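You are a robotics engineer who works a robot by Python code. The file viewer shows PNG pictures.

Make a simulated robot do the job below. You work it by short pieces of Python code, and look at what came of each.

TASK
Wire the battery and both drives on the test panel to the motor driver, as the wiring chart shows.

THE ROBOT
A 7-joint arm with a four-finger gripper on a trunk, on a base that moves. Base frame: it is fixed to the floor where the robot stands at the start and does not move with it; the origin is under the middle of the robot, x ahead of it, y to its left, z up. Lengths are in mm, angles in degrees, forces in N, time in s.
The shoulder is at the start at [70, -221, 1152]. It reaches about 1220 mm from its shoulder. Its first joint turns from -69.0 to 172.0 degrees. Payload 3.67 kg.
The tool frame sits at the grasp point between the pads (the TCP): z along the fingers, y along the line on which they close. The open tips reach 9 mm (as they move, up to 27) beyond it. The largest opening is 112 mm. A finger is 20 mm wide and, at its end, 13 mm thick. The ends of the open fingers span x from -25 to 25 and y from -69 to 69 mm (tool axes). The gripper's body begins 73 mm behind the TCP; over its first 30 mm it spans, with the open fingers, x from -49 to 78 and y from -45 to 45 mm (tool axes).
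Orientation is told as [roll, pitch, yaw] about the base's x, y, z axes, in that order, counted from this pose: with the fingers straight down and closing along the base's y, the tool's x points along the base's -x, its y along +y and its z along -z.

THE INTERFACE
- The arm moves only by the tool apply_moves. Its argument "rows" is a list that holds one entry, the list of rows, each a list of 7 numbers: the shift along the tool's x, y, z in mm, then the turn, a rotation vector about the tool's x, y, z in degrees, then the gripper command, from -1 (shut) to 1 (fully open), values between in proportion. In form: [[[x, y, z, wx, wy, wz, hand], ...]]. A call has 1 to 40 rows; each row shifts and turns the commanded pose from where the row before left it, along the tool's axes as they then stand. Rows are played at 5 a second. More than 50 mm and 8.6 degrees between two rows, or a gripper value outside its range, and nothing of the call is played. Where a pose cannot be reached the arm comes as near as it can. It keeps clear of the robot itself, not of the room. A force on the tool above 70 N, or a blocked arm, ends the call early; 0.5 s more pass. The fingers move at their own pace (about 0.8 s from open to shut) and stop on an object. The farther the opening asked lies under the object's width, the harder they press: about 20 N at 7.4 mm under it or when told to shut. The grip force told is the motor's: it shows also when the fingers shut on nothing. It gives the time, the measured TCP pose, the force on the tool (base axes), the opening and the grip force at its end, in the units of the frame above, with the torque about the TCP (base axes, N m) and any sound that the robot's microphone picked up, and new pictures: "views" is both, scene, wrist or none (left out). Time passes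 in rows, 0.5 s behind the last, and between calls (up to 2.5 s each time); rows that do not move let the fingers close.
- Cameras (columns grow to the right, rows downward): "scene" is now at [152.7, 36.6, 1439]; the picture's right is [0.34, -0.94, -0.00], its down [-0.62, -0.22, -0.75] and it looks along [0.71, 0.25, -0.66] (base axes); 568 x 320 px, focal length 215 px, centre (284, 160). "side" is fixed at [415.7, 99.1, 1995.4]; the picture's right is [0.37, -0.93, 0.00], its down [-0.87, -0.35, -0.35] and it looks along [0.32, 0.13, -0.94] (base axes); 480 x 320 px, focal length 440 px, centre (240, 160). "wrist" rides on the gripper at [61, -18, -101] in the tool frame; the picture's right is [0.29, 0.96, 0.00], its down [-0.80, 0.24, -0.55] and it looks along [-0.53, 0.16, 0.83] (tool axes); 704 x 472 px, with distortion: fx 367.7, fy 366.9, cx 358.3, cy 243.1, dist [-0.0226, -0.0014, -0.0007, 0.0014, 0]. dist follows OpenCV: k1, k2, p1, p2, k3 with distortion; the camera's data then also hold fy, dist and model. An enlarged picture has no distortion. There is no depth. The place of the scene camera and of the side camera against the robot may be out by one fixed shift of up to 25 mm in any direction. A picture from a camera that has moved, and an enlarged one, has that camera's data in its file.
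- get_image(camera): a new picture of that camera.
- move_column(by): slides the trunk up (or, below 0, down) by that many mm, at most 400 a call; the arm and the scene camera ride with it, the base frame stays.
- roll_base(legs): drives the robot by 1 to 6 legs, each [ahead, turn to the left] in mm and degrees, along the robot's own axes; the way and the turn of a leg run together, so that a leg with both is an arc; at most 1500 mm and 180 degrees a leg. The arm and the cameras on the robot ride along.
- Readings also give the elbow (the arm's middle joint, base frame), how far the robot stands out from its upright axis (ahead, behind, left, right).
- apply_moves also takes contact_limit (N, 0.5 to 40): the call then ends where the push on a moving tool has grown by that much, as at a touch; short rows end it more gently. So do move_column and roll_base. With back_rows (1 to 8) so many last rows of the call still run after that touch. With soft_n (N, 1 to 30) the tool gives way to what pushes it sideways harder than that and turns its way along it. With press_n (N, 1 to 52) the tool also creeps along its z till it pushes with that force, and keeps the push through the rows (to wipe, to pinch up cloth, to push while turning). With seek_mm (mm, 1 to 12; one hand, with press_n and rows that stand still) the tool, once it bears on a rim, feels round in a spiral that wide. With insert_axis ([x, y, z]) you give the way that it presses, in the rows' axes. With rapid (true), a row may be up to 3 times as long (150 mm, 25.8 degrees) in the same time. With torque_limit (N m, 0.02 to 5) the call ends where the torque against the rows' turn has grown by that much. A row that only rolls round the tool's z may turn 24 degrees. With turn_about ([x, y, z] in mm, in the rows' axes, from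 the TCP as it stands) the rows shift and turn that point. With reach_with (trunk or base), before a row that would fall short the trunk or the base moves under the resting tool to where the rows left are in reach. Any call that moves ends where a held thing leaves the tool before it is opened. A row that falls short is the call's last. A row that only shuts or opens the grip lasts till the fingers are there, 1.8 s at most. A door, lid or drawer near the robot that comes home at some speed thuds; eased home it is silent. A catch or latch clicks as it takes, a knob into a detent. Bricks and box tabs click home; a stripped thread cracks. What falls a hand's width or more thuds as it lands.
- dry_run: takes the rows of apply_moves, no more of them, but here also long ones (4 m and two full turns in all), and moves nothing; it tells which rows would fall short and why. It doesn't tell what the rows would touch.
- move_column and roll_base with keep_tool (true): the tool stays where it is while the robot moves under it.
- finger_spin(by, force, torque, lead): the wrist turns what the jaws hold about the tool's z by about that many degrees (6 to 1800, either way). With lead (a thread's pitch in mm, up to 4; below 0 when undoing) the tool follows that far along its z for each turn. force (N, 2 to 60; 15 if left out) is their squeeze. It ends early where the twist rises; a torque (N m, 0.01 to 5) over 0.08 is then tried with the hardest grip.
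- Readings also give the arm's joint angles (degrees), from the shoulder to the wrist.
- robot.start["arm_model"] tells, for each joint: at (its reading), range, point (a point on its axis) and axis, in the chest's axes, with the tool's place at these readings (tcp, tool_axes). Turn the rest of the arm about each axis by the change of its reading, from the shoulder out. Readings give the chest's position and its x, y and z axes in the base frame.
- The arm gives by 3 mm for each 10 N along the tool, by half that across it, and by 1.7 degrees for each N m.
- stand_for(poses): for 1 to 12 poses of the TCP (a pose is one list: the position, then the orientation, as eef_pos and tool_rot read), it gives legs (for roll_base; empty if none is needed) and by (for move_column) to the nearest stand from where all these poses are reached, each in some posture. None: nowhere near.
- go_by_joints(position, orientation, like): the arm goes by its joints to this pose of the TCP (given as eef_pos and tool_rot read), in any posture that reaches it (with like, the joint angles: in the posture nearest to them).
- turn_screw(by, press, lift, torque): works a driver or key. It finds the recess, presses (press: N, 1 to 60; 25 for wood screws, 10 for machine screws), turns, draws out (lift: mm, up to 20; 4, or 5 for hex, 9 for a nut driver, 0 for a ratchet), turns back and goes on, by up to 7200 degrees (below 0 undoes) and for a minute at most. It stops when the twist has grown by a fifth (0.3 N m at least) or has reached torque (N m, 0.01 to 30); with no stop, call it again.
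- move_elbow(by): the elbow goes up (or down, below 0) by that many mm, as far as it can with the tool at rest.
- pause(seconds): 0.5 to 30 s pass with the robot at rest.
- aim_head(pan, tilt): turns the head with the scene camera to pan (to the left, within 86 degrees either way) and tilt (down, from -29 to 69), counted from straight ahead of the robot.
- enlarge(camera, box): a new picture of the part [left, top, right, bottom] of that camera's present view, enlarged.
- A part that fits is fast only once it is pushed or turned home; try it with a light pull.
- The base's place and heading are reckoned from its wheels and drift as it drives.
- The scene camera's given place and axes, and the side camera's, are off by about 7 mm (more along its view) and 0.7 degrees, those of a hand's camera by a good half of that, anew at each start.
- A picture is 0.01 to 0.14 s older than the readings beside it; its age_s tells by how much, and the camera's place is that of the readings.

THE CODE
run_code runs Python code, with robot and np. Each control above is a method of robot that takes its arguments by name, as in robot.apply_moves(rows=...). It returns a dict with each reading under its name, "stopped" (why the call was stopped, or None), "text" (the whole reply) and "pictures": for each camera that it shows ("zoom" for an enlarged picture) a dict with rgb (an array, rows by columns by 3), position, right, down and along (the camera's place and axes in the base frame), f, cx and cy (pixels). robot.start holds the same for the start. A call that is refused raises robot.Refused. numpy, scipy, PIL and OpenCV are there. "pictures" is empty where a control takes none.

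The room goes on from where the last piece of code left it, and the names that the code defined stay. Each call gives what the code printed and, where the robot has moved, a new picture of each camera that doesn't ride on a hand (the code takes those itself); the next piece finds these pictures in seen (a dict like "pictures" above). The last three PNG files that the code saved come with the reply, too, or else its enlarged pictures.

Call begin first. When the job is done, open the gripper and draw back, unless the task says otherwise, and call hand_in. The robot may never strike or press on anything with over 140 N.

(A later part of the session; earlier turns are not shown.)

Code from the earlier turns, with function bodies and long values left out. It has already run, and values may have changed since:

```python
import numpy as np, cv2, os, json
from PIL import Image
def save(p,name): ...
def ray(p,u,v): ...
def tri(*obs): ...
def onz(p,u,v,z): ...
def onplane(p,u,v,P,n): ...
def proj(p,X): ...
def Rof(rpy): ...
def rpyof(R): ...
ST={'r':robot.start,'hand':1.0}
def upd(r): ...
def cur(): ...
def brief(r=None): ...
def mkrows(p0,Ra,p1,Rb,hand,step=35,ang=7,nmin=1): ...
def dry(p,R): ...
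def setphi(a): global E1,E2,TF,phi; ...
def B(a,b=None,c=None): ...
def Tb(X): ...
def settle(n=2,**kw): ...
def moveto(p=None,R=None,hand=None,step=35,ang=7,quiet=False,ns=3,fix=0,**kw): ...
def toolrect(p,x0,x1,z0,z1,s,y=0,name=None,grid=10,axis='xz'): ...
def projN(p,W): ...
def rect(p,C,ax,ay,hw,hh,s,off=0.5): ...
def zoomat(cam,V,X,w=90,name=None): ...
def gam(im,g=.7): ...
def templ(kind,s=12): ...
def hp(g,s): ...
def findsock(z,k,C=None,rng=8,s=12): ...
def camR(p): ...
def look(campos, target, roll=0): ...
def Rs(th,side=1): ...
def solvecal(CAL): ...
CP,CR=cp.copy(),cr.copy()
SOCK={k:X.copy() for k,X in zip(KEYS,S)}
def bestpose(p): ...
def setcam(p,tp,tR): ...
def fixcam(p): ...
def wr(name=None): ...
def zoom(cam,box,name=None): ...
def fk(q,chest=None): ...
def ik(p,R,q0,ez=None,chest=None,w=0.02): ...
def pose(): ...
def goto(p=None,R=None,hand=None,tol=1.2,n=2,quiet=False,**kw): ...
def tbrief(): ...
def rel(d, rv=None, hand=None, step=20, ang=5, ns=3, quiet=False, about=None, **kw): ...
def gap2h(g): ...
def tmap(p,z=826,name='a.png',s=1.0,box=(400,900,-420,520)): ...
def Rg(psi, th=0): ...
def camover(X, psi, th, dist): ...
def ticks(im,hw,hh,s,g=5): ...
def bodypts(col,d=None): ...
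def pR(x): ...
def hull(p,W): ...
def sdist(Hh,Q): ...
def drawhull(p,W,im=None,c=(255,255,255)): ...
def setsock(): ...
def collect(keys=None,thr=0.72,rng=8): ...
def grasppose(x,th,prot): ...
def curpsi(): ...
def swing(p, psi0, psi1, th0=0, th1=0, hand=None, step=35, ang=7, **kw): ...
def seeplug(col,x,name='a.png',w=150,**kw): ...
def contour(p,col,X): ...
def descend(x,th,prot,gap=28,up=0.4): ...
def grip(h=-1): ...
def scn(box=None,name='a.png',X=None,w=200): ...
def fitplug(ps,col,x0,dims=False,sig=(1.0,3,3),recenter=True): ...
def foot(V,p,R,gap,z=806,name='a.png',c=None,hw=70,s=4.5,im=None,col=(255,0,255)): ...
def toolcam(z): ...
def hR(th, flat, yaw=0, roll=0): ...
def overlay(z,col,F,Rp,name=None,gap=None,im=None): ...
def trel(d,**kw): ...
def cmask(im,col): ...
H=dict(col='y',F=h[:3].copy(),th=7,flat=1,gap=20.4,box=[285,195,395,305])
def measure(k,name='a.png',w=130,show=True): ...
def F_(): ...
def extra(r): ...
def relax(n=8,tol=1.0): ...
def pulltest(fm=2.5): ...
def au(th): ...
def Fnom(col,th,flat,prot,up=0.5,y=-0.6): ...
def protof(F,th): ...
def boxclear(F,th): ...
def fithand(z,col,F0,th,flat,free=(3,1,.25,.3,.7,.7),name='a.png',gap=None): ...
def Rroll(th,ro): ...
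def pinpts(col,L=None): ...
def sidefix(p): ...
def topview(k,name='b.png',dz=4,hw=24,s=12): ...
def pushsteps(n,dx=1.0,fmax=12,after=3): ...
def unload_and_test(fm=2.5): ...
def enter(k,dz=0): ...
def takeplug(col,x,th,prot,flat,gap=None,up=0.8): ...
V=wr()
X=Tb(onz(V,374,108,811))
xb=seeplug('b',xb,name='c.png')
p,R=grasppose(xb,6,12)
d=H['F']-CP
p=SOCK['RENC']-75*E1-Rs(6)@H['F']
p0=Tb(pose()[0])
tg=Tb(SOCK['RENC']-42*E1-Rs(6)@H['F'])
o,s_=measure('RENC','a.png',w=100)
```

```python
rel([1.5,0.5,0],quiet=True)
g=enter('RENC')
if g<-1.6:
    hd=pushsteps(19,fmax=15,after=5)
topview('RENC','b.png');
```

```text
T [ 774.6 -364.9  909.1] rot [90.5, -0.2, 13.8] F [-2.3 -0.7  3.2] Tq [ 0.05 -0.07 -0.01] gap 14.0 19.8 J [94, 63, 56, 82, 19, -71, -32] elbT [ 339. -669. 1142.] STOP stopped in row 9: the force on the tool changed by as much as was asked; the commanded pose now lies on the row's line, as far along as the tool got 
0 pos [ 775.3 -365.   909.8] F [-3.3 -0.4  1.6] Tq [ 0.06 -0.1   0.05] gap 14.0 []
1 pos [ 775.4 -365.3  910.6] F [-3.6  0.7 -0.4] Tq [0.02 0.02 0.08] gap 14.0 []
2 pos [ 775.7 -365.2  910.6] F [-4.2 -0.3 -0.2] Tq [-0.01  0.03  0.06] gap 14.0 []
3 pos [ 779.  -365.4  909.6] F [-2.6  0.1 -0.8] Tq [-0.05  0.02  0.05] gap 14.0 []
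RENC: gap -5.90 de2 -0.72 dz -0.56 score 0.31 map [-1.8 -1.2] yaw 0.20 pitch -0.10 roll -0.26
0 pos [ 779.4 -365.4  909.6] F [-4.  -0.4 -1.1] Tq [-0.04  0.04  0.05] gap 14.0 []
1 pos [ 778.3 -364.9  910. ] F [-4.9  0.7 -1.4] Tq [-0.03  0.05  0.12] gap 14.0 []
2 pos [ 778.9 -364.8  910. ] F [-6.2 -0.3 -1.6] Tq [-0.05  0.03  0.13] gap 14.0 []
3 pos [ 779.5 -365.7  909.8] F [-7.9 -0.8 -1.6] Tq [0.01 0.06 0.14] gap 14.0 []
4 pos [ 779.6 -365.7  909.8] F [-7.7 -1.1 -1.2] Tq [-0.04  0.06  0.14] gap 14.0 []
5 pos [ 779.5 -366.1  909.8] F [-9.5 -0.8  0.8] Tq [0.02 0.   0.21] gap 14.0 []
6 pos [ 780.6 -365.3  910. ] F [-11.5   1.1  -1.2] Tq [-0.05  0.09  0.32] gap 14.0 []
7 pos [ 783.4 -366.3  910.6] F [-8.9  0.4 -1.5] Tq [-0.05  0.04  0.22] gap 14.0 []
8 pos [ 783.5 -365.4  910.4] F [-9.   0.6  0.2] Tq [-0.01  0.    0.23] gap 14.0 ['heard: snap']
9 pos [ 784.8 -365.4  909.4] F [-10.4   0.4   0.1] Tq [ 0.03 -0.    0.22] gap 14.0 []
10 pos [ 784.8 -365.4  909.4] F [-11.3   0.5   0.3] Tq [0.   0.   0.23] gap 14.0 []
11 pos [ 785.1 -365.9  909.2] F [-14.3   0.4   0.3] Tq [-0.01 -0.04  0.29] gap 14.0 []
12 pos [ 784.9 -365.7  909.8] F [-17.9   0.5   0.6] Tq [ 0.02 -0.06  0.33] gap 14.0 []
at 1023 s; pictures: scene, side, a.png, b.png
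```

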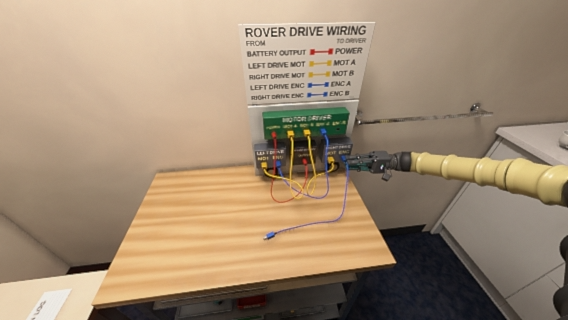

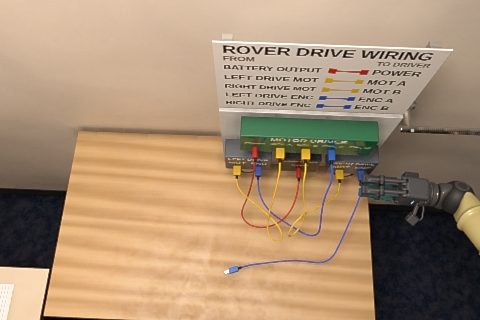

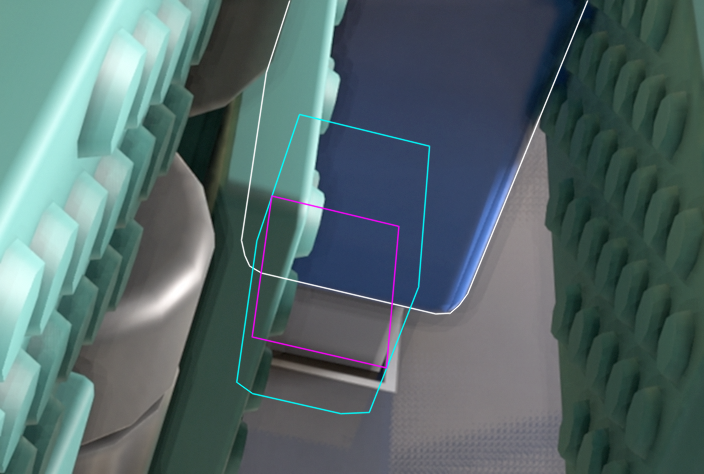

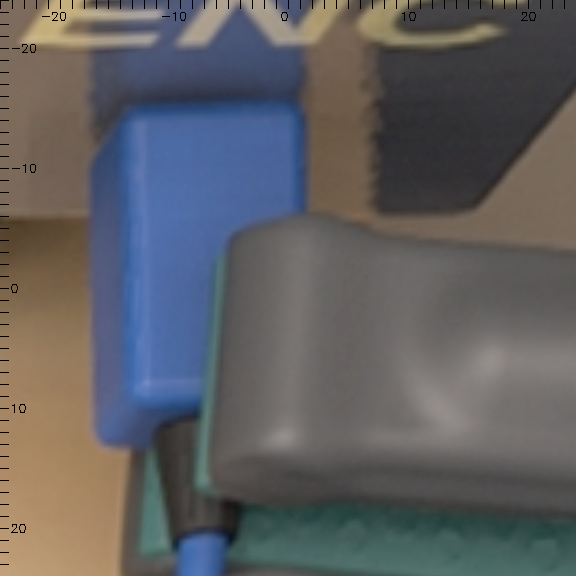

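```python
unload_and_test()
grip(gap2h(27));trel([3,0,-35],step=3,contact_limit=4)
rel([-40,-40,60],step=8);topview('RENC','a.png')
goto(B(600,-380,1090),Rroll(0,45),n=0,step=15,ang=5)
goto(B(530,-200,1090),Rg(30,0),n=0,step=15,ang=5)
cen=B(548,-8,810);p,R=camover(cen,100,0,240);swing(p+[0,0,100],30,100,hand=gap2h(70),step=15)
goto(p,R,n=0);V=wr()
xb=seeplug('b',[545,5,809.5,108,0,0],name='c.png');p,R=grasppose(xb,6,12);foot(V,p,R,24,name='b.png');
```

```text
pull [ 2.9 -0.3  1.4] moved [-1.   1.2 -0. ]
T [ 784.1 -365.8  909.8] rot [90.4, 0.3, 13.7] F [-0.1 -0.   0.2] Tq [0.02 0.02 0.  ] gap 27.2 0.1 J [94, 62, 56, 80, 20, -72, -31] elbT [ 349. -663. 1143.]  
T [ 779.3 -398.4  910. ] rot [90.4, 0.3, 13.7] F [-0.1 -0.1 -0.2] Tq [-0.   -0.01  0.04] gap 27.2 0.1 J [94, 63, 55, 78, 19, -75, -31] elbT [ 338. -666. 1139.]  
T [ 736.6 -438.7  969.8] rot [90.4, 0.3, 13.7] F [-0.  -0.1  0. ] Tq [ 0.01 -0.01  0.05] gap 27.2 0.1 J [101, 70, 53, 83, 15, -76, -26] elbT [ 275. -698. 1171.]  
T [ 601.2 -379.9 1089.8] rot [44.8, -0.5, 19.6] F [-0.5 -0.  -0.1] Tq [-0.05 -0.    0.02] gap 27.2 0.1 J [138, 82, 49, 112, -42, -73, 24] elbT [ 160. -728. 1210.]  
T [ 528.1 -200.2 1087.9] rot [0.0, -0.2, 49.5] F [-0.2  0.3  0. ] Tq [-0.   -0.04  0.  ] gap 27.2 0.0 J [141, 53, 54, 131, -64, -78, 36] elbT [ 302. -617. 1395.]  
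T [ 565.7  -50.3 1016.6] rot [0.3, 0.0, 119.7] F [0.  0.3 0. ] Tq [-0.    0.02 -0.03] gap 70.0 0.1 J [123, 36, 64, 125, -70, -72, -21] elbT [ 449. -496. 1378.]  
T [564.9 -53.7 918.8] rot [-0.2, 0.3, 119.7] F [-0.1  0.2 -0.1] Tq [ 0.02 -0.01 -0.02] gap 70.0 0.1 J [117, 34, 59, 126, -80, -65, -16] elbT [ 480. -484. 1333.]  
plug [564.68  -5.81 810.1  110.18  -0.82   2.9 ] 10.8
at 1049 s; pictures: scene, side, a.png, c.png, b.png
```

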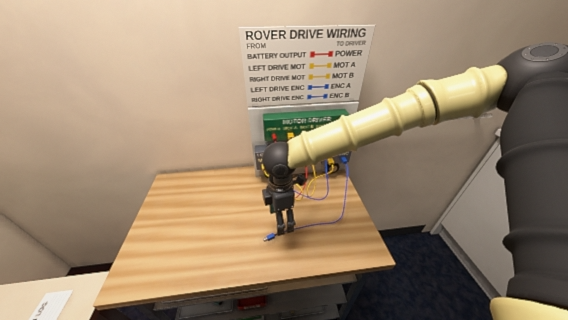

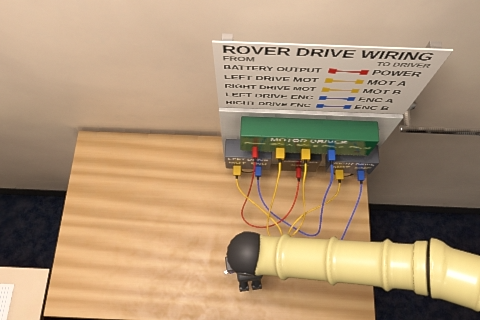

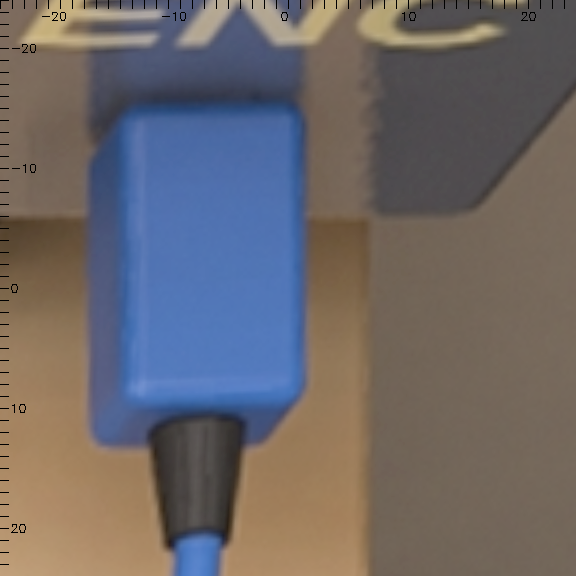

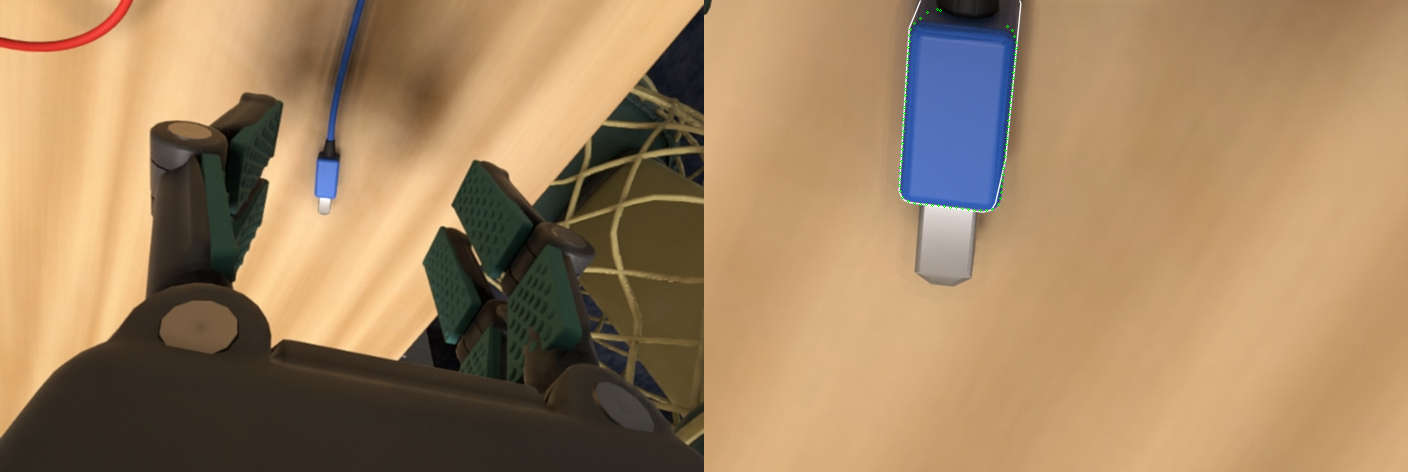

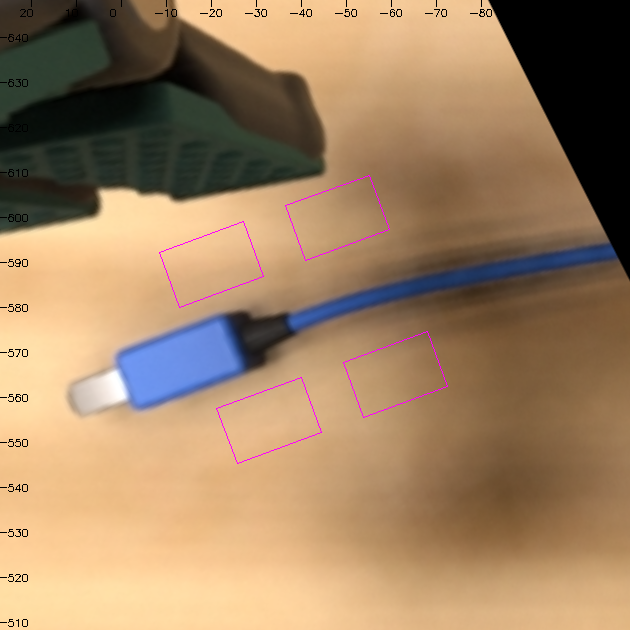

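```python
swing(B(500,-60,1000),100,10,0,25,step=15);VA=wr('a.png')
goto(B(500,-200,1000),Rg(-10,25),n=0);VB=wr('b.png')
```

```text
T [505.8 -56.8 989.9] rot [-0.5, -22.6, 37.8] F [-0.  -0.6  0.5] Tq [ 0.03  0.01 -0.01] gap 70.0 0.0 J [126, 39, 60, 144, -102, -63, 88] elbT [ 426. -522. 1387.]  
T [506.3 -64.5 991.1] rot [-1.1, -22.2, 36.2] F [-1.1 -0.5  0.4] Tq [ 0.01  0.01 -0.02] gap 70.0 0.1 J [127, 40, 60, 144, -101, -64, 88] elbT [ 421. -527. 1391.]
at 1053 s; pictures: scene, side, a.png, b.png
```

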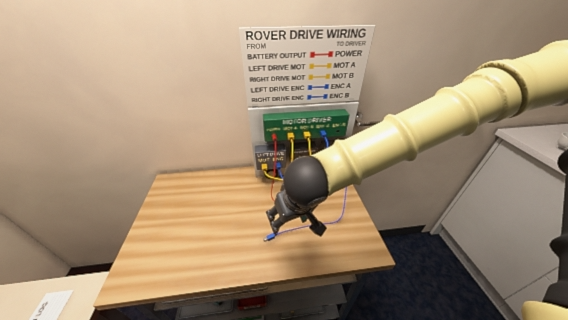

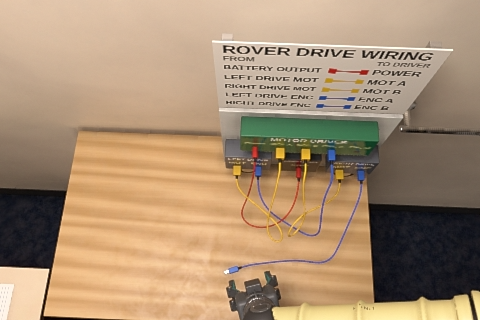

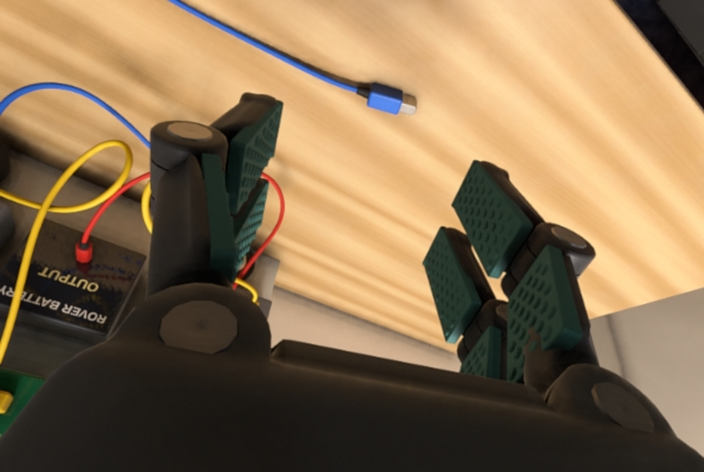

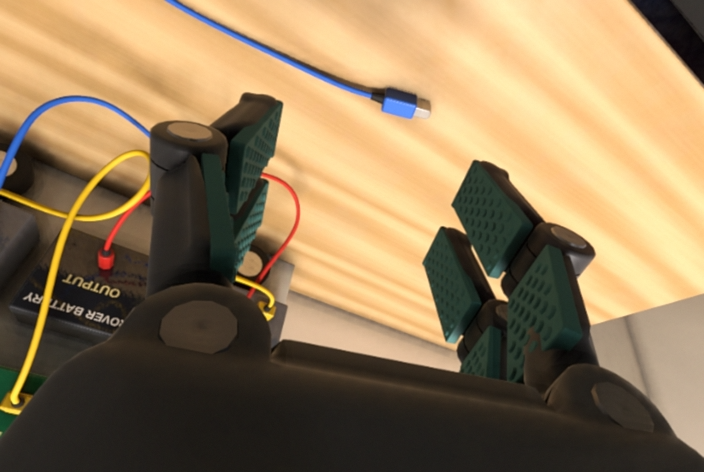

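```python
q=sidefix(robot.get_image(camera='side')['pictures']['side'])
for o in ([(q,291,237),(VA,118,145)],[(q,308,236),(VA,55,86)]):
    X,e=tri(*o);print(Tb(X),e)
print(Tb(onz(q,277,241,900)),Tb(onz(q,234,270,810)))
p,R=grasppose(xb,6,12)
for c in ([85,-45,-115],[85,-10,-115],[60,-45,-95],[30,-45,-73]): print(Tb(p+R@np.array(c)))
```

```text
[ 649.01 -161.99  899.96] [4.09, 4.09]
[ 656.61 -210.08  873.91] [6.81, 6.81]
[ 638.46 -123.59  900.  ] [574.49 -19.59 810.  ]
[ 653.89 -118.1   935.05]
[ 621.03 -130.17  935.05]
[644.59 -92.8  917.78]
[633.5  -62.64 899.03]
at 1053 s; pictures: none, as the robot has not moved
```

```python
c=Tb(B(xb[:3])-pR(xb)[:,0]*13);ps=xb[3]-180
x_=np.r_[c[0]+40*np.cos(np.radians(ps)),c[1]+40*np.sin(np.radians(ps)),c[2],ps,0,0]
p,R=grasppose(x_,0,0)
goto(B(540,-30,980),Rg(10,0),n=0)
swing(p+[0,0,70],10,ps,hand=gap2h(28),step=15)
xb2=seeplug('b',xb,name='c.png')
if np.linalg.norm(xb2[:2]-xb[:2])<5 and descend(x_,0,0,gap=26,up=1.0):
    grip();rel([0,0,10],step=4,quiet=True)
    swing(B(505,-75,840),ps,ps-8,step=4,contact_limit=3)
    rel([0,0,-16],step=1,contact_limit=2,ns=0);rel([0,0,1.0],quiet=True);grip(gap2h(28));rel([0,0,90],step=8)
    V=wr('a.png')
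```

```text
T [539.  -31.9 976.7] rot [0.2, 0.4, 29.3] F [ 0.1 -0.  -0.2] Tq [-0.02  0.04 -0.01] gap 70.0 0.1 J [122, 33, 62, 128, -73, -67, 75] elbT [ 471. -471. 1373.]  
T [574.7 -31.2 898. ] rot [0.3, 0.1, -50.2] F [-0.   0.3 -0.1] Tq [-0.01  0.03 -0.03] gap 28.0 0.1 J [121, 27, 51, 124, -77, -56, 153] elbT [ 493. -430. 1378.]  
plug [563.27  -5.71 809.6  109.97  -0.02  -1.15] 6.8
T [573.6 -31.2 828. ] rot [0.0, -0.1, -50.2] F [0.2 1.2 1.6] Tq [ 0.02  0.02 -0.01] gap 25.7 0.0 J [116, 24, 47, 122, -84, -52, 157] elbT [ 518. -408. 1344.] STOP stopped in row 7: the force on the tool changed by as much as was asked; the commanded pose now lies on the row's line, as far along as the tool got 
at [-2.8   0.56  0.76] F [-0.07  0.32 -0.09]
T [573.  -31.5 828.7] rot [0.1, -0.2, -50.2] F [-0.   0.1 -0. ] Tq [-0.03  0.02  0.  ] gap 14.3 19.5 J [116, 24, 47, 123, -84, -52, 157] elbT [ 518. -408. 1346.]  
T [504.5 -77.1 840.9] rot [0.1, 0.1, -58.8] F [ 0.1  0.  -0. ] Tq [ 0.01  0.02 -0.01] gap 13.9 19.6 J [121, 29, 44, 133, -89, -51, 171] elbT [ 488. -453. 1365.]  
T [504.3 -76.6 828.6] rot [0.1, 0.2, -58.7] F [-0.2  0.4  0. ] Tq [0.01 0.02 0.04] gap 13.9 19.9 J [120, 29, 43, 133, -90, -50, 172] elbT [ 493. -444. 1360.] STOP stopped in row 14: the force on the tool changed by as much as was asked; the commanded pose now lies on the row's line, as far along as the tool got 
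T [504.5 -76.1 829.1] rot [0.1, 0.1, -58.7] F [ 0.1  0.  -0. ] Tq [-0.01 -0.03 -0.01] gap 28.4 0.1 J [120, 29, 43, 133, -90, -50, 172] elbT [ 491. -447. 1359.]  
T [504.5 -76.  919.9] rot [0.1, 0.1, -58.7] F [ 0.1 -0.1  0.2] Tq [ 0.02 -0.02  0.01] gap 28.0 0.0 J [128, 32, 48, 134, -78, -55, 165] elbT [ 447. -471. 1411.]
at 1083 s; pictures: scene, side, c.png, a.png
```

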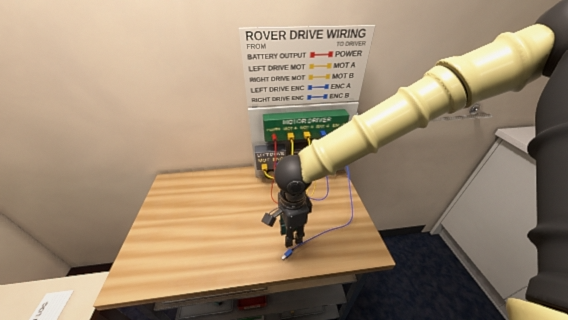

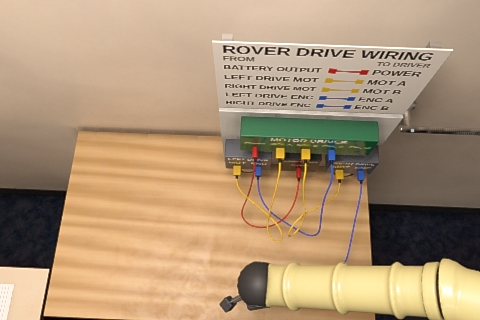

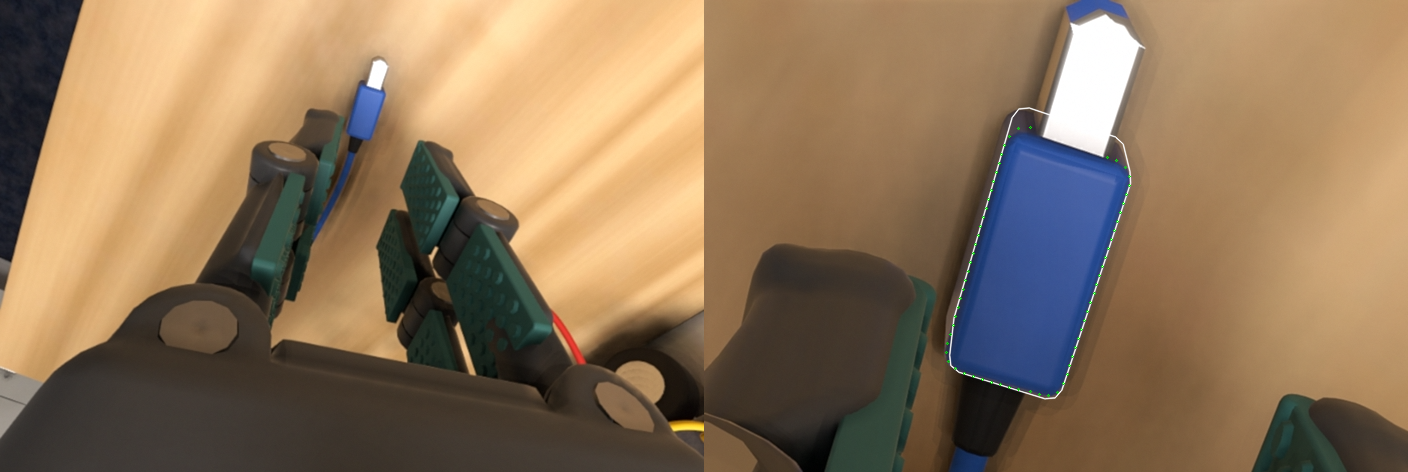

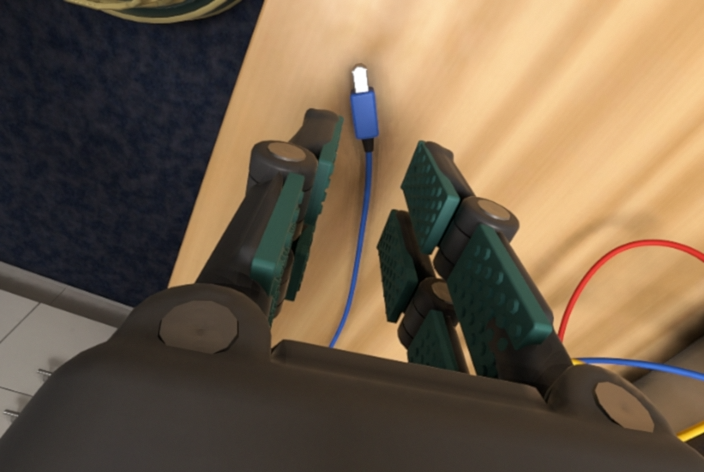

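```python
X=Tb(onz(V,364,115,812));xb=seeplug('b',np.r_[X+[-7,11,0],122,0,0],name=None)
p,R=grasppose(xb,6,12)
for c in ([85,-45,-115],[60,-45,-95]): print(Tb(p+R@np.array(c)))
swing(p+[0,0,80],-78,xb[3],0,6,hand=gap2h(50))
xb=seeplug('b',xb,name='c.png');p,R=grasppose(xb,6,12);goto(p+[0,0,45],R,n=0,hand=gap2h(24))
takeplug('b',xb,6,12,0,up=0.5)
```

```text
plug [495.44 -57.35 809.87 126.57  -0.14  -3.75] 8.4
[ 612.72 -139.89  935.05]
[ 596.66 -118.24  917.78]
T [521.2 -88.8 910.4] rot [0.1, -5.8, 146.2] F [0.3 0.2 0. ] Tq [ 0.03 -0.01 -0.02] gap 50.0 0.0 J [118, 42, 57, 132, -79, -62, -46] elbT [ 448. -543. 1316.]  
plug [497.08 -56.98 809.57 126.09   0.     0.79] 11.0
T [521.5 -91.  874.2] rot [0.2, -5.9, 145.7] F [ 0.1  0.2 -0.4] Tq [0.01 0.01 0.02] gap 24.0 0.0 J [114, 41, 55, 131, -83, -60, -44] elbT [ 455. -538. 1299.]  
T [521.9 -88.9 830.4] rot [0.2, -6.0, 145.8] F [0.6 2.  0.6] Tq [ 0.01 -0.    0.  ] gap 24.0 0.1 J [111, 39, 53, 130, -88, -58, -42] elbT [ 476. -527. 1278.] STOP stopped in row 6: the force on the tool changed by as much as was asked; the commanded pose now lies on the row's line, as far along as the tool got 
at [-0.39  0.92  1.03] F [ 0.02 -0.06  0.03]
in hand [-35.12   1.41  24.44] d [-2.13  2.01 -0.06  0.03  0.59  1.22] prot 9.9 box -2.3 cost 30.5
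in hand [-37.09   0.03  24.64] d [-0.15  0.63 -0.06  0.03  0.62  1.47] prot 11.8 box -0.3 cost 28.8
T [521.1 -91.3 830.6] rot [0.3, -6.0, 145.8] F [-0.1 -0.2  0.2] Tq [ 0.    0.   -0.03] gap 13.9 19.6 J [111, 40, 53, 130, -87, -58, -42] elbT [ 472. -530. 1280.]
at 1102 s; pictures: scene, side, c.png, a.png, b.png
```

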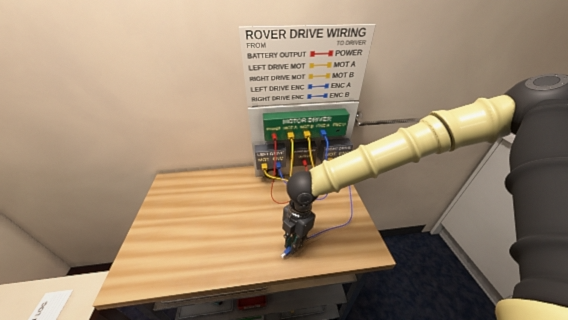

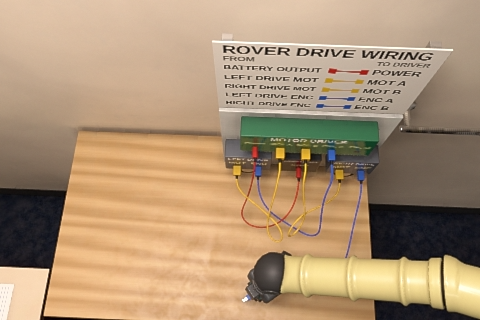

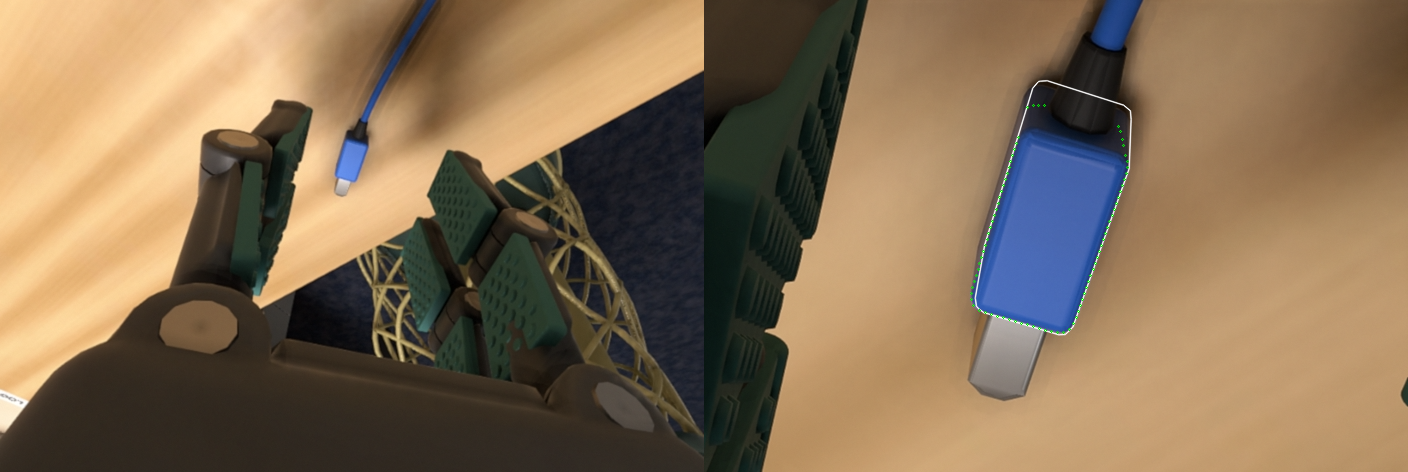

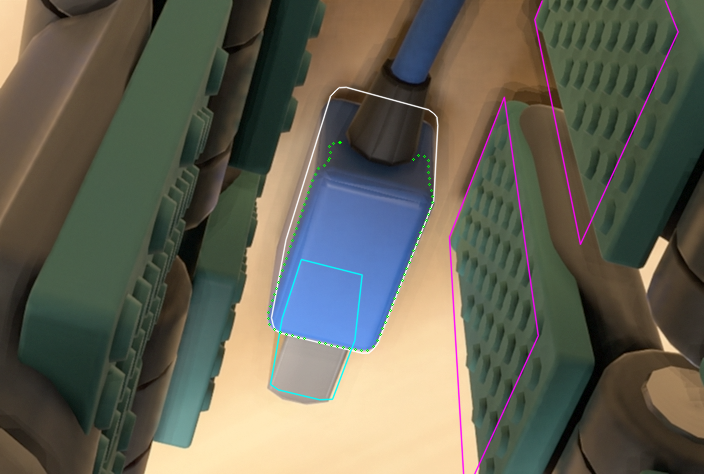

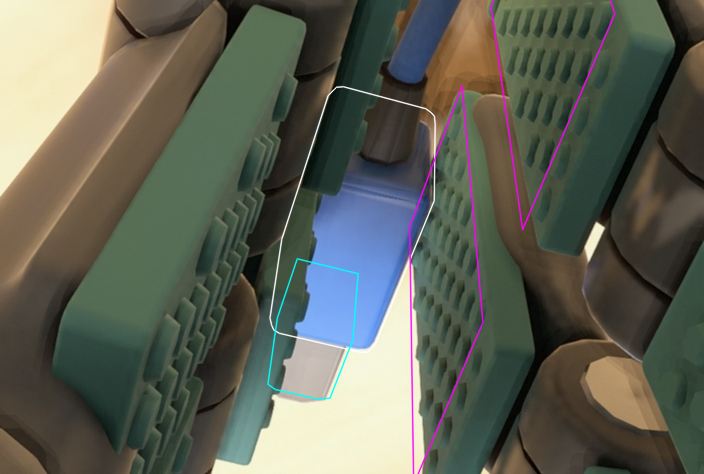

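```python
d=H['F']-CP;H['F']=H['F']+d/np.linalg.norm(d)*1.7
swing(B(520,-130,880),126,75,6,6,step=8,ang=3,contact_limit=3)
swing(B(545,-260,1010),75,25,6,6,step=8,ang=3,contact_limit=3)
swing(B(640,-320,1075),25,0,6,6,step=8,ang=3,contact_limit=3)
p=SOCK['ENCB']-75*E1-Rs(6)@H['F'];print(dry(p,Rs(6)))
goto(p+B(-30,-5,20),Rroll(6,45),n=0,step=8,ang=3)
goto(p,Rs(6),n=0,step=8,ang=3)
p0=Tb(pose()[0]);tg=Tb(SOCK['ENCB']-42*E1-Rs(6)@H['F']);rel(tg-p0,step=4,contact_limit=3)
o,s_=measure('ENCB','b.png')
rel([o[0]-13,o[1]*.6,o[2]*.6],step=3,contact_limit=3);o,s_=measure('ENCB','a.png',w=110);topview('ENCB','c.png');
```

```text
T [ 520.1 -130.4  881.7] rot [0.2, -6.1, 94.5] F [ 0.   0.2 -0.3] Tq [ 0.01 -0.03 -0.03] gap 13.9 19.5 J [118, 47, 51, 135, -89, -58, 7] elbT [ 419. -577. 1306.]  
T [ 543.7 -259.1 1010.6] rot [0.0, -6.1, 44.3] F [-0.2 -0.2  0.3] Tq [0.03 0.02 0.01] gap 13.9 19.2 J [136, 63, 50, 134, -79, -74, 39] elbT [ 276. -670. 1317.]  
T [ 639.2 -319.7 1074.6] rot [-0.2, -6.0, 19.7] F [-0.2  0.2 -0.2] Tq [0.03 0.01 0.01] gap 13.9 20.1 J [138, 60, 50, 119, -74, -79, 50] elbT [ 277. -658. 1343.]  
every row is in reach
T [ 680.2 -327.8 1066.2] rot [45.4, -4.6, 15.2] F [-0.1 -0.  -0.2] Tq [-0.02  0.02  0.  ] gap 13.9 20.0 J [125, 73, 57, 108, -42, -60, 24] elbT [ 229. -710. 1237.]  
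T [ 709.9 -319.2 1044.9] rot [89.7, 0.3, 13.6] F [ 0.1  0.1 -0. ] Tq [-0.01  0.   -0.02] gap 13.9 20.0 J [101, 74, 65, 100, 9, -59, -17] elbT [ 254. -706. 1168.]  
T [ 742.1 -322.6 1045.3] rot [89.7, 0.3, 13.6] F [ 0.2 -0.1 -0.6] Tq [ 0.03 -0.01 -0.01] gap 13.9 19.8 J [98, 70, 68, 95, 10, -61, -16] elbT [ 280. -698. 1166.]  
ENCB: gap 30.33 de2 0.44 dz -0.32 score 0.94 map [-0.5 -0.5] yaw 0.08 pitch -0.38 roll 0.18
T [ 760.3 -321.1 1045.4] rot [89.7, 0.3, 13.6] F [-0.3  0.1 -0.2] Tq [ 0.02 -0.04 -0.07] gap 13.9 20.0 J [98, 69, 68, 92, 10, -62, -16] elbT [ 294. -691. 1166.]  
ENCB: gap 12.47 de2 -0.39 dz -0.02 score 0.65 map [ 0.1 -0.6] yaw 0.07 pitch -0.37 roll 0.29
at 1134 s; pictures: scene, side, b.png, a.png, c.png
```

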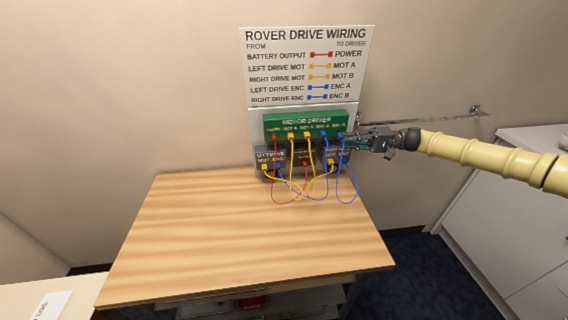

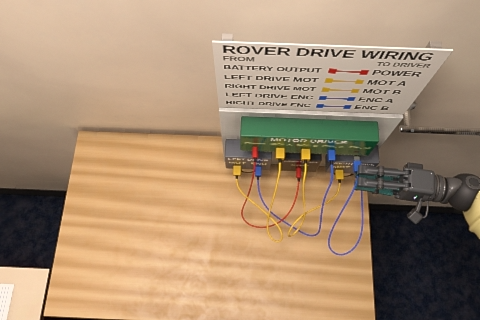

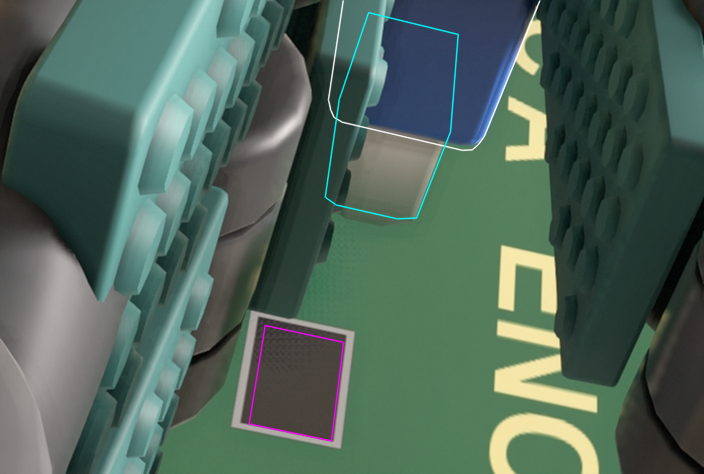

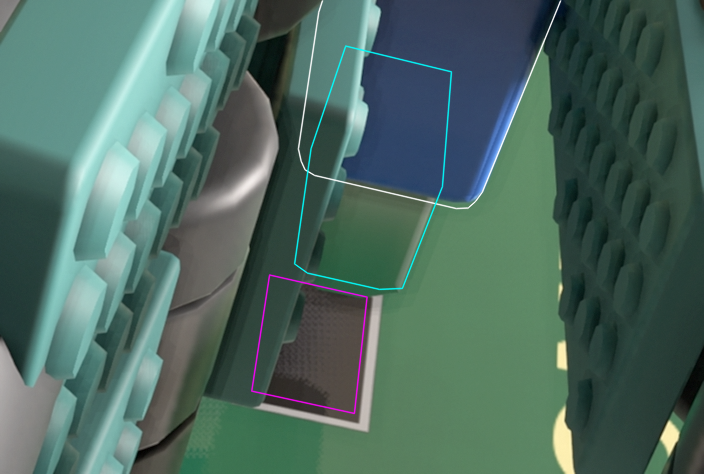

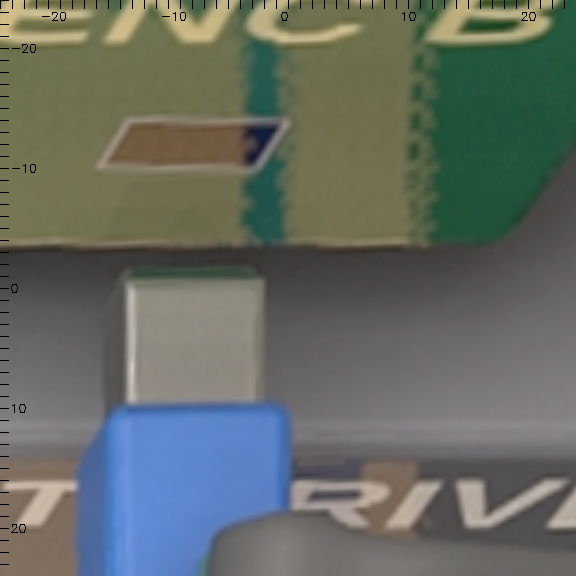

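```python
rel([8,-0.7,0],step=2,contact_limit=3);o,s_=measure('ENCB','a.png',w=100);topview('ENCB','c.png');
```

```text
T [ 769.1 -323.  1046.3] rot [89.7, 0.3, 13.6] F [ 0.2 -0.   0.1] Tq [-0.01  0.03 -0.02] gap 13.9 19.4 J [98, 68, 68, 91, 10, -62, -16] elbT [ 300. -687. 1167.]  
ENCB: gap 3.63 de2 0.38 dz -0.91 score 0.34 map [-1.2 -0.5] yaw 0.09 pitch -0.38 roll 0.12
at 1136 s; pictures: scene, side, a.png, c.png
```

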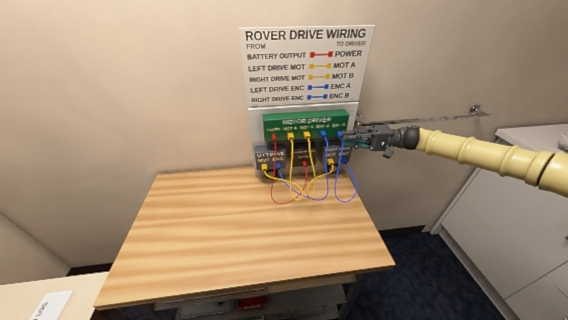

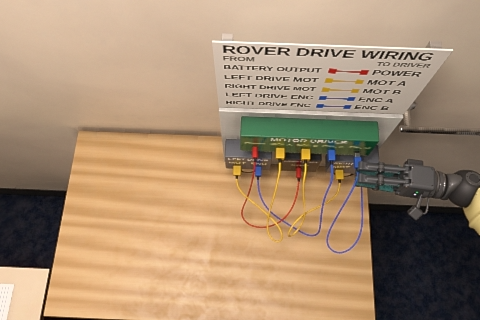

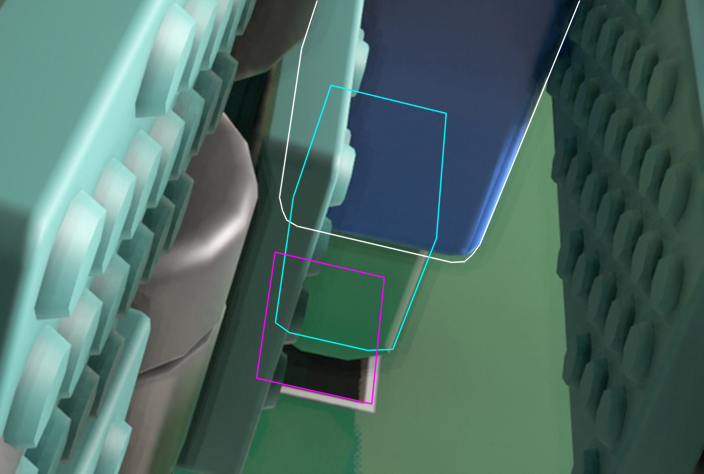

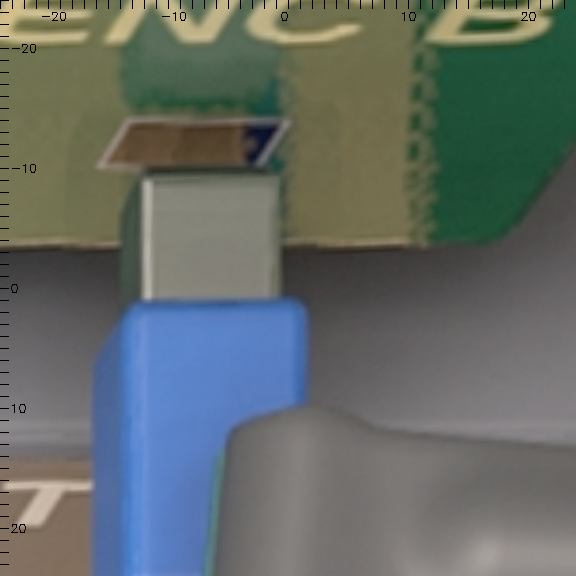

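```python
rel([1,0.3,-0.6],quiet=True)
g=enter('ENCB')
if g<-1.6:
    hd=pushsteps(19,fmax=15,after=5)
topview('ENCB','b.png');
```

```text
T [ 773.7 -322.6 1044.8] rot [89.7, 0.2, 13.6] F [-2.5 -1.7  0.2] Tq [ 0.01 -0.04  0.  ] gap 13.9 19.6 J [98, 67, 68, 90, 11, -63, -16] elbT [ 308. -686. 1167.] STOP stopped in row 12: the force on the tool changed by as much as was asked; the commanded pose now lies on the row's line, as far along as the tool got 
0 pos [ 774.2 -322.2 1045.3] F [-1.9 -0.5  0.8] Tq [-0.01 -0.07  0.  ] gap 13.9 []
1 pos [ 773.9 -323.  1045.1] F [-2.9  0.9  1. ] Tq [-0.   -0.07  0.14] gap 13.9 []
2 pos [ 775.9 -322.2 1045.7] F [-4.3  0.5  1.2] Tq [ 0.   -0.11  0.08] gap 13.9 []
3 pos [ 777.1 -322.5 1045.3] F [-2.5 -0.3 -0.4] Tq [-0.03  0.    0.07] gap 13.9 []
ENCB: gap -4.79 de2 0.59 dz 0.02 score 0.37 map [-0.7 -0.3] yaw 0.14 pitch -0.38 roll 0.20
0 pos [ 778.3 -322.3 1045.1] F [-3.9  0.2 -0.9] Tq [-0.01  0.06  0.1 ] gap 13.9 []
1 pos [ 778.6 -322.8 1044.7] F [-5.3 -0.4  0.6] Tq [ 0.02 -0.02  0.1 ] gap 13.9 []
2 pos [ 778.9 -323.2 1044.6] F [-6.6 -0.6  0.2] Tq [-0.01 -0.05  0.15] gap 13.9 []
3 pos [ 780.  -323.1 1045.1] F [-9.6 -0.1  0.5] Tq [-0.02  0.01  0.23] gap 13.9 []
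4 pos [ 781.1 -322.5 1044.8] F [-11.6  -0.2   0.4] Tq [-0.03 -0.06  0.29] gap 13.9 []
5 pos [ 782.4 -321.8 1045.1] F [-8.8 -0.2 -1. ] Tq [-0.03  0.07  0.24] gap 13.9 []
6 pos [ 783.9 -322.3 1045.1] F [-9.2  0.8  0.7] Tq [ 0.04 -0.03  0.25] gap 13.9 ['heard: snap']
7 pos [ 784.  -321.9 1046. ] F [-8.7 -0.3  0.4] Tq [ 0.01 -0.01  0.22] gap 13.9 []
8 pos [ 784.1 -321.9 1046. ] F [-10.6  -0.9   0.6] Tq [ 0.01 -0.03  0.23] gap 13.9 []
9 pos [ 784.8 -322.2 1045.9] F [-12.9   0.5   0.4] Tq [-0.01 -0.04  0.26] gap 13.9 []
10 pos [ 784.8 -322.1 1045.9] F [-14.1  -0.2   0.2] Tq [-0.   -0.01  0.27] gap 13.9 []
11 pos [ 785.  -323.2 1045.4] F [-19.9  -0.8  -0.2] Tq [0.02 0.   0.32] gap 13.9 []
at 1154 s; pictures: scene, side, a.png, b.png
```

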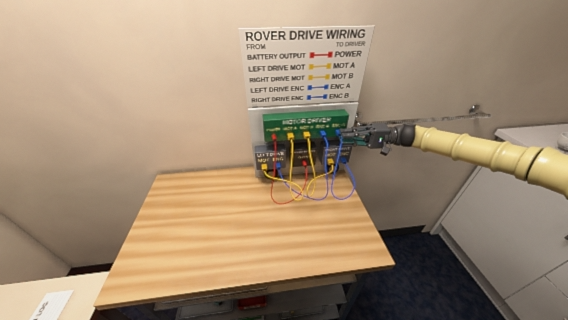

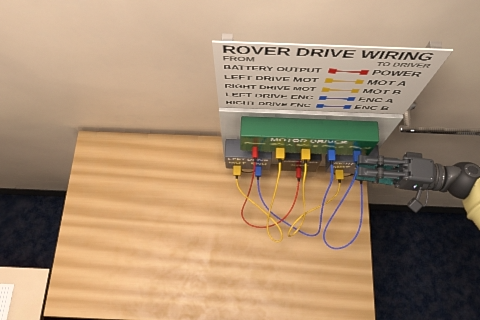

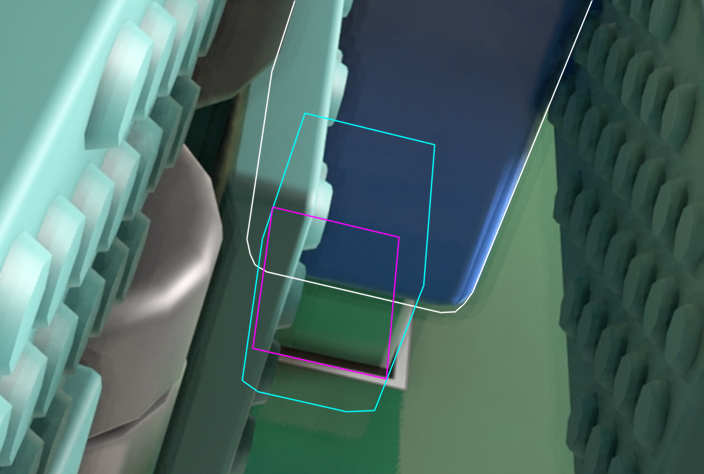

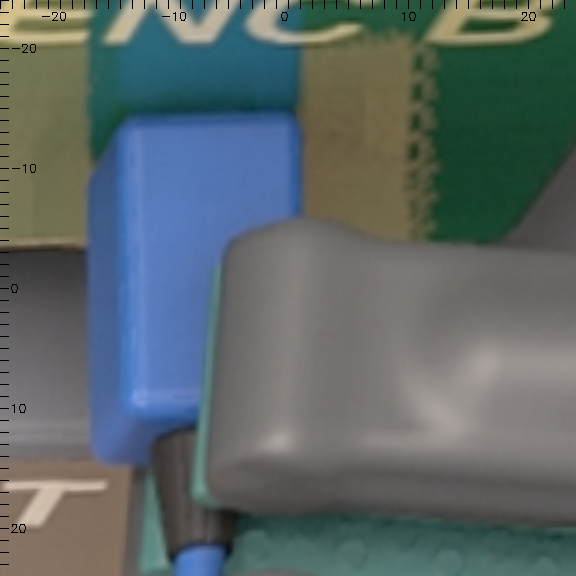

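```python
unload_and_test()
grip(gap2h(27));trel([3,0,-40],step=3,contact_limit=4)
rel([-30,-40,70],step=8,contact_limit=3)
goto(B(620,-400,1180),Rroll(0,45),n=0,step=15,ang=5,hand=1)
goto(B(520,-480,1200),Rroll(0,20),n=0,step=15,ang=5)
upd(robot.pause(seconds=5));print(extra(ST['r']))
scn(X=B(740,-180,1000),w=160,name='a.png')
zoom('side',[215,125,385,262],'b.png')
rows=[]
for ks in (['PWR','MOTA','MOTB','ENCA','ENCB'],['LMOT','LENC','BAT','RMOT','RENC']):
    rows.append(np.hstack([topview(k,None,dz=0,hw=26,s=5.5) for k in ks]))
Image.fromarray(np.vstack(rows)).save('c.png')
```

```text
pull [ 6.2  0.9 -0. ] moved [-0.5  1.3  0.4]
T [ 784.5 -321.9 1043.9] rot [90.0, 0.3, 13.5] F [ 0.2 -0.  -0. ] Tq [-0.04  0.    0.03] gap 27.3 0.0 J [98, 66, 68, 89, 11, -63, -17] elbT [ 317. -680. 1170.]  
T [ 775.9 -363.  1045.4] rot [90.0, 0.3, 13.5] F [ 0.3 -0.2 -0. ] Tq [0.   0.   0.01] gap 27.3 0.0 J [98, 68, 67, 87, 10, -67, -16] elbT [ 300. -687. 1170.]  
T [ 745.4 -402.9 1116.8] rot [90.0, 0.3, 13.5] F [-0.5 -0.1  0.4] Tq [0.02 0.02 0.  ] gap 27.3 0.0 J [105, 73, 67, 89, 8, -70, -9] elbT [ 253. -710. 1183.]  
T [ 621.3 -399.9 1178.6] rot [45.1, -0.1, 19.5] F [-0.3 -0.3 -0.1] Tq [ 0.05 -0.02  0.02] gap 111.6 0.0 J [127, 79, 69, 105, -40, -82, 28] elbT [ 184. -723. 1222.]  
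T [ 517.3 -480.7 1202.7] rot [20.2, -0.2, 19.6] F [-0.5 -0.3  0.2] Tq [-0.01 -0.03  0.01] gap 111.6 0.1 J [137, 86, 72, 113, -57, -104, 36] elbT [ 127. -737. 1192.]  
[]
at 1182 s; pictures: scene, side, a.png, b.png, c.png
```

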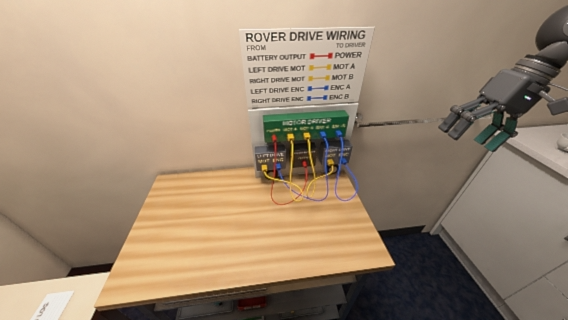

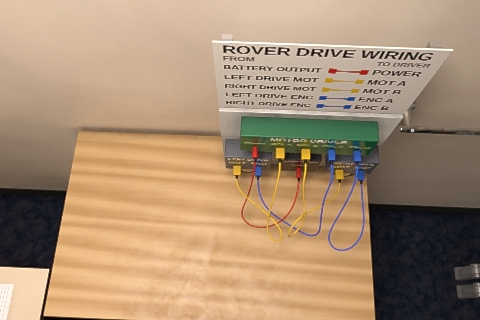

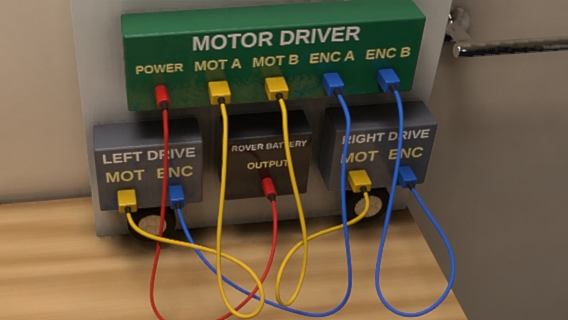

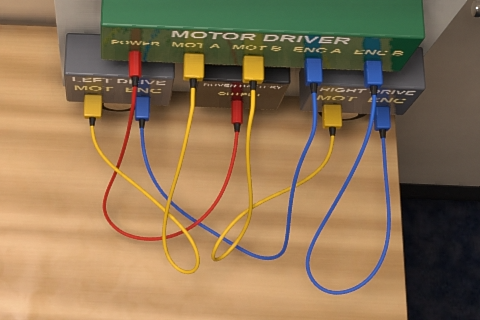

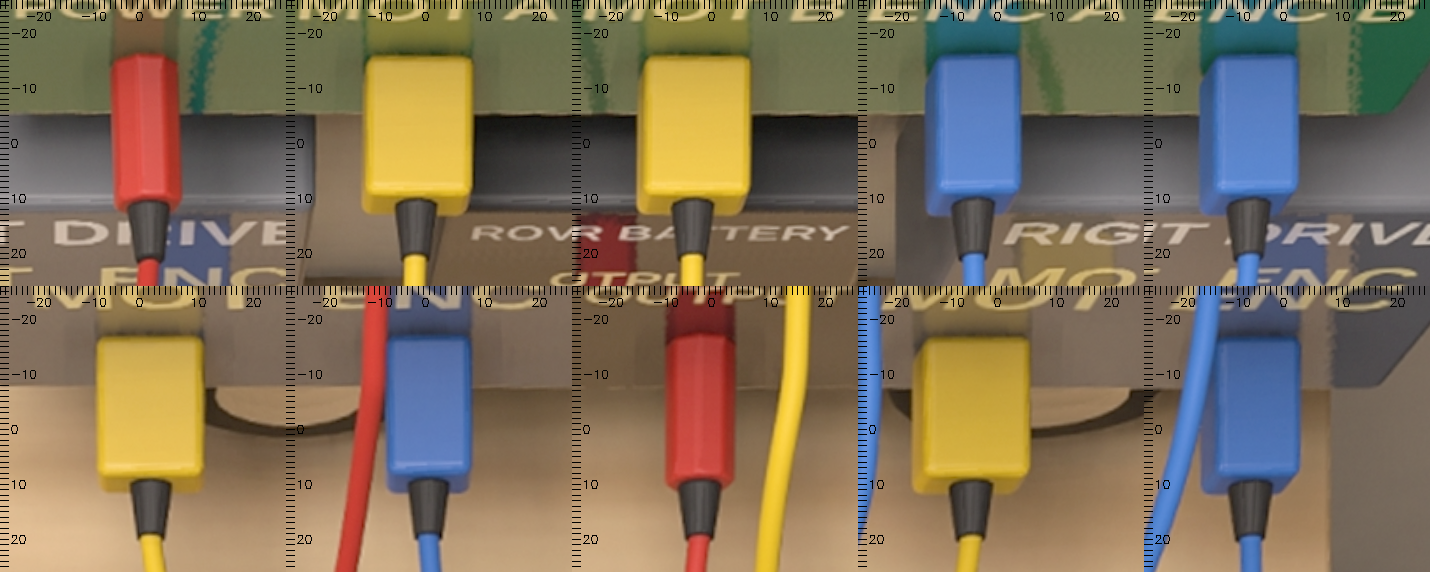

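Request:
hand_in()

```text
Handed in.
```

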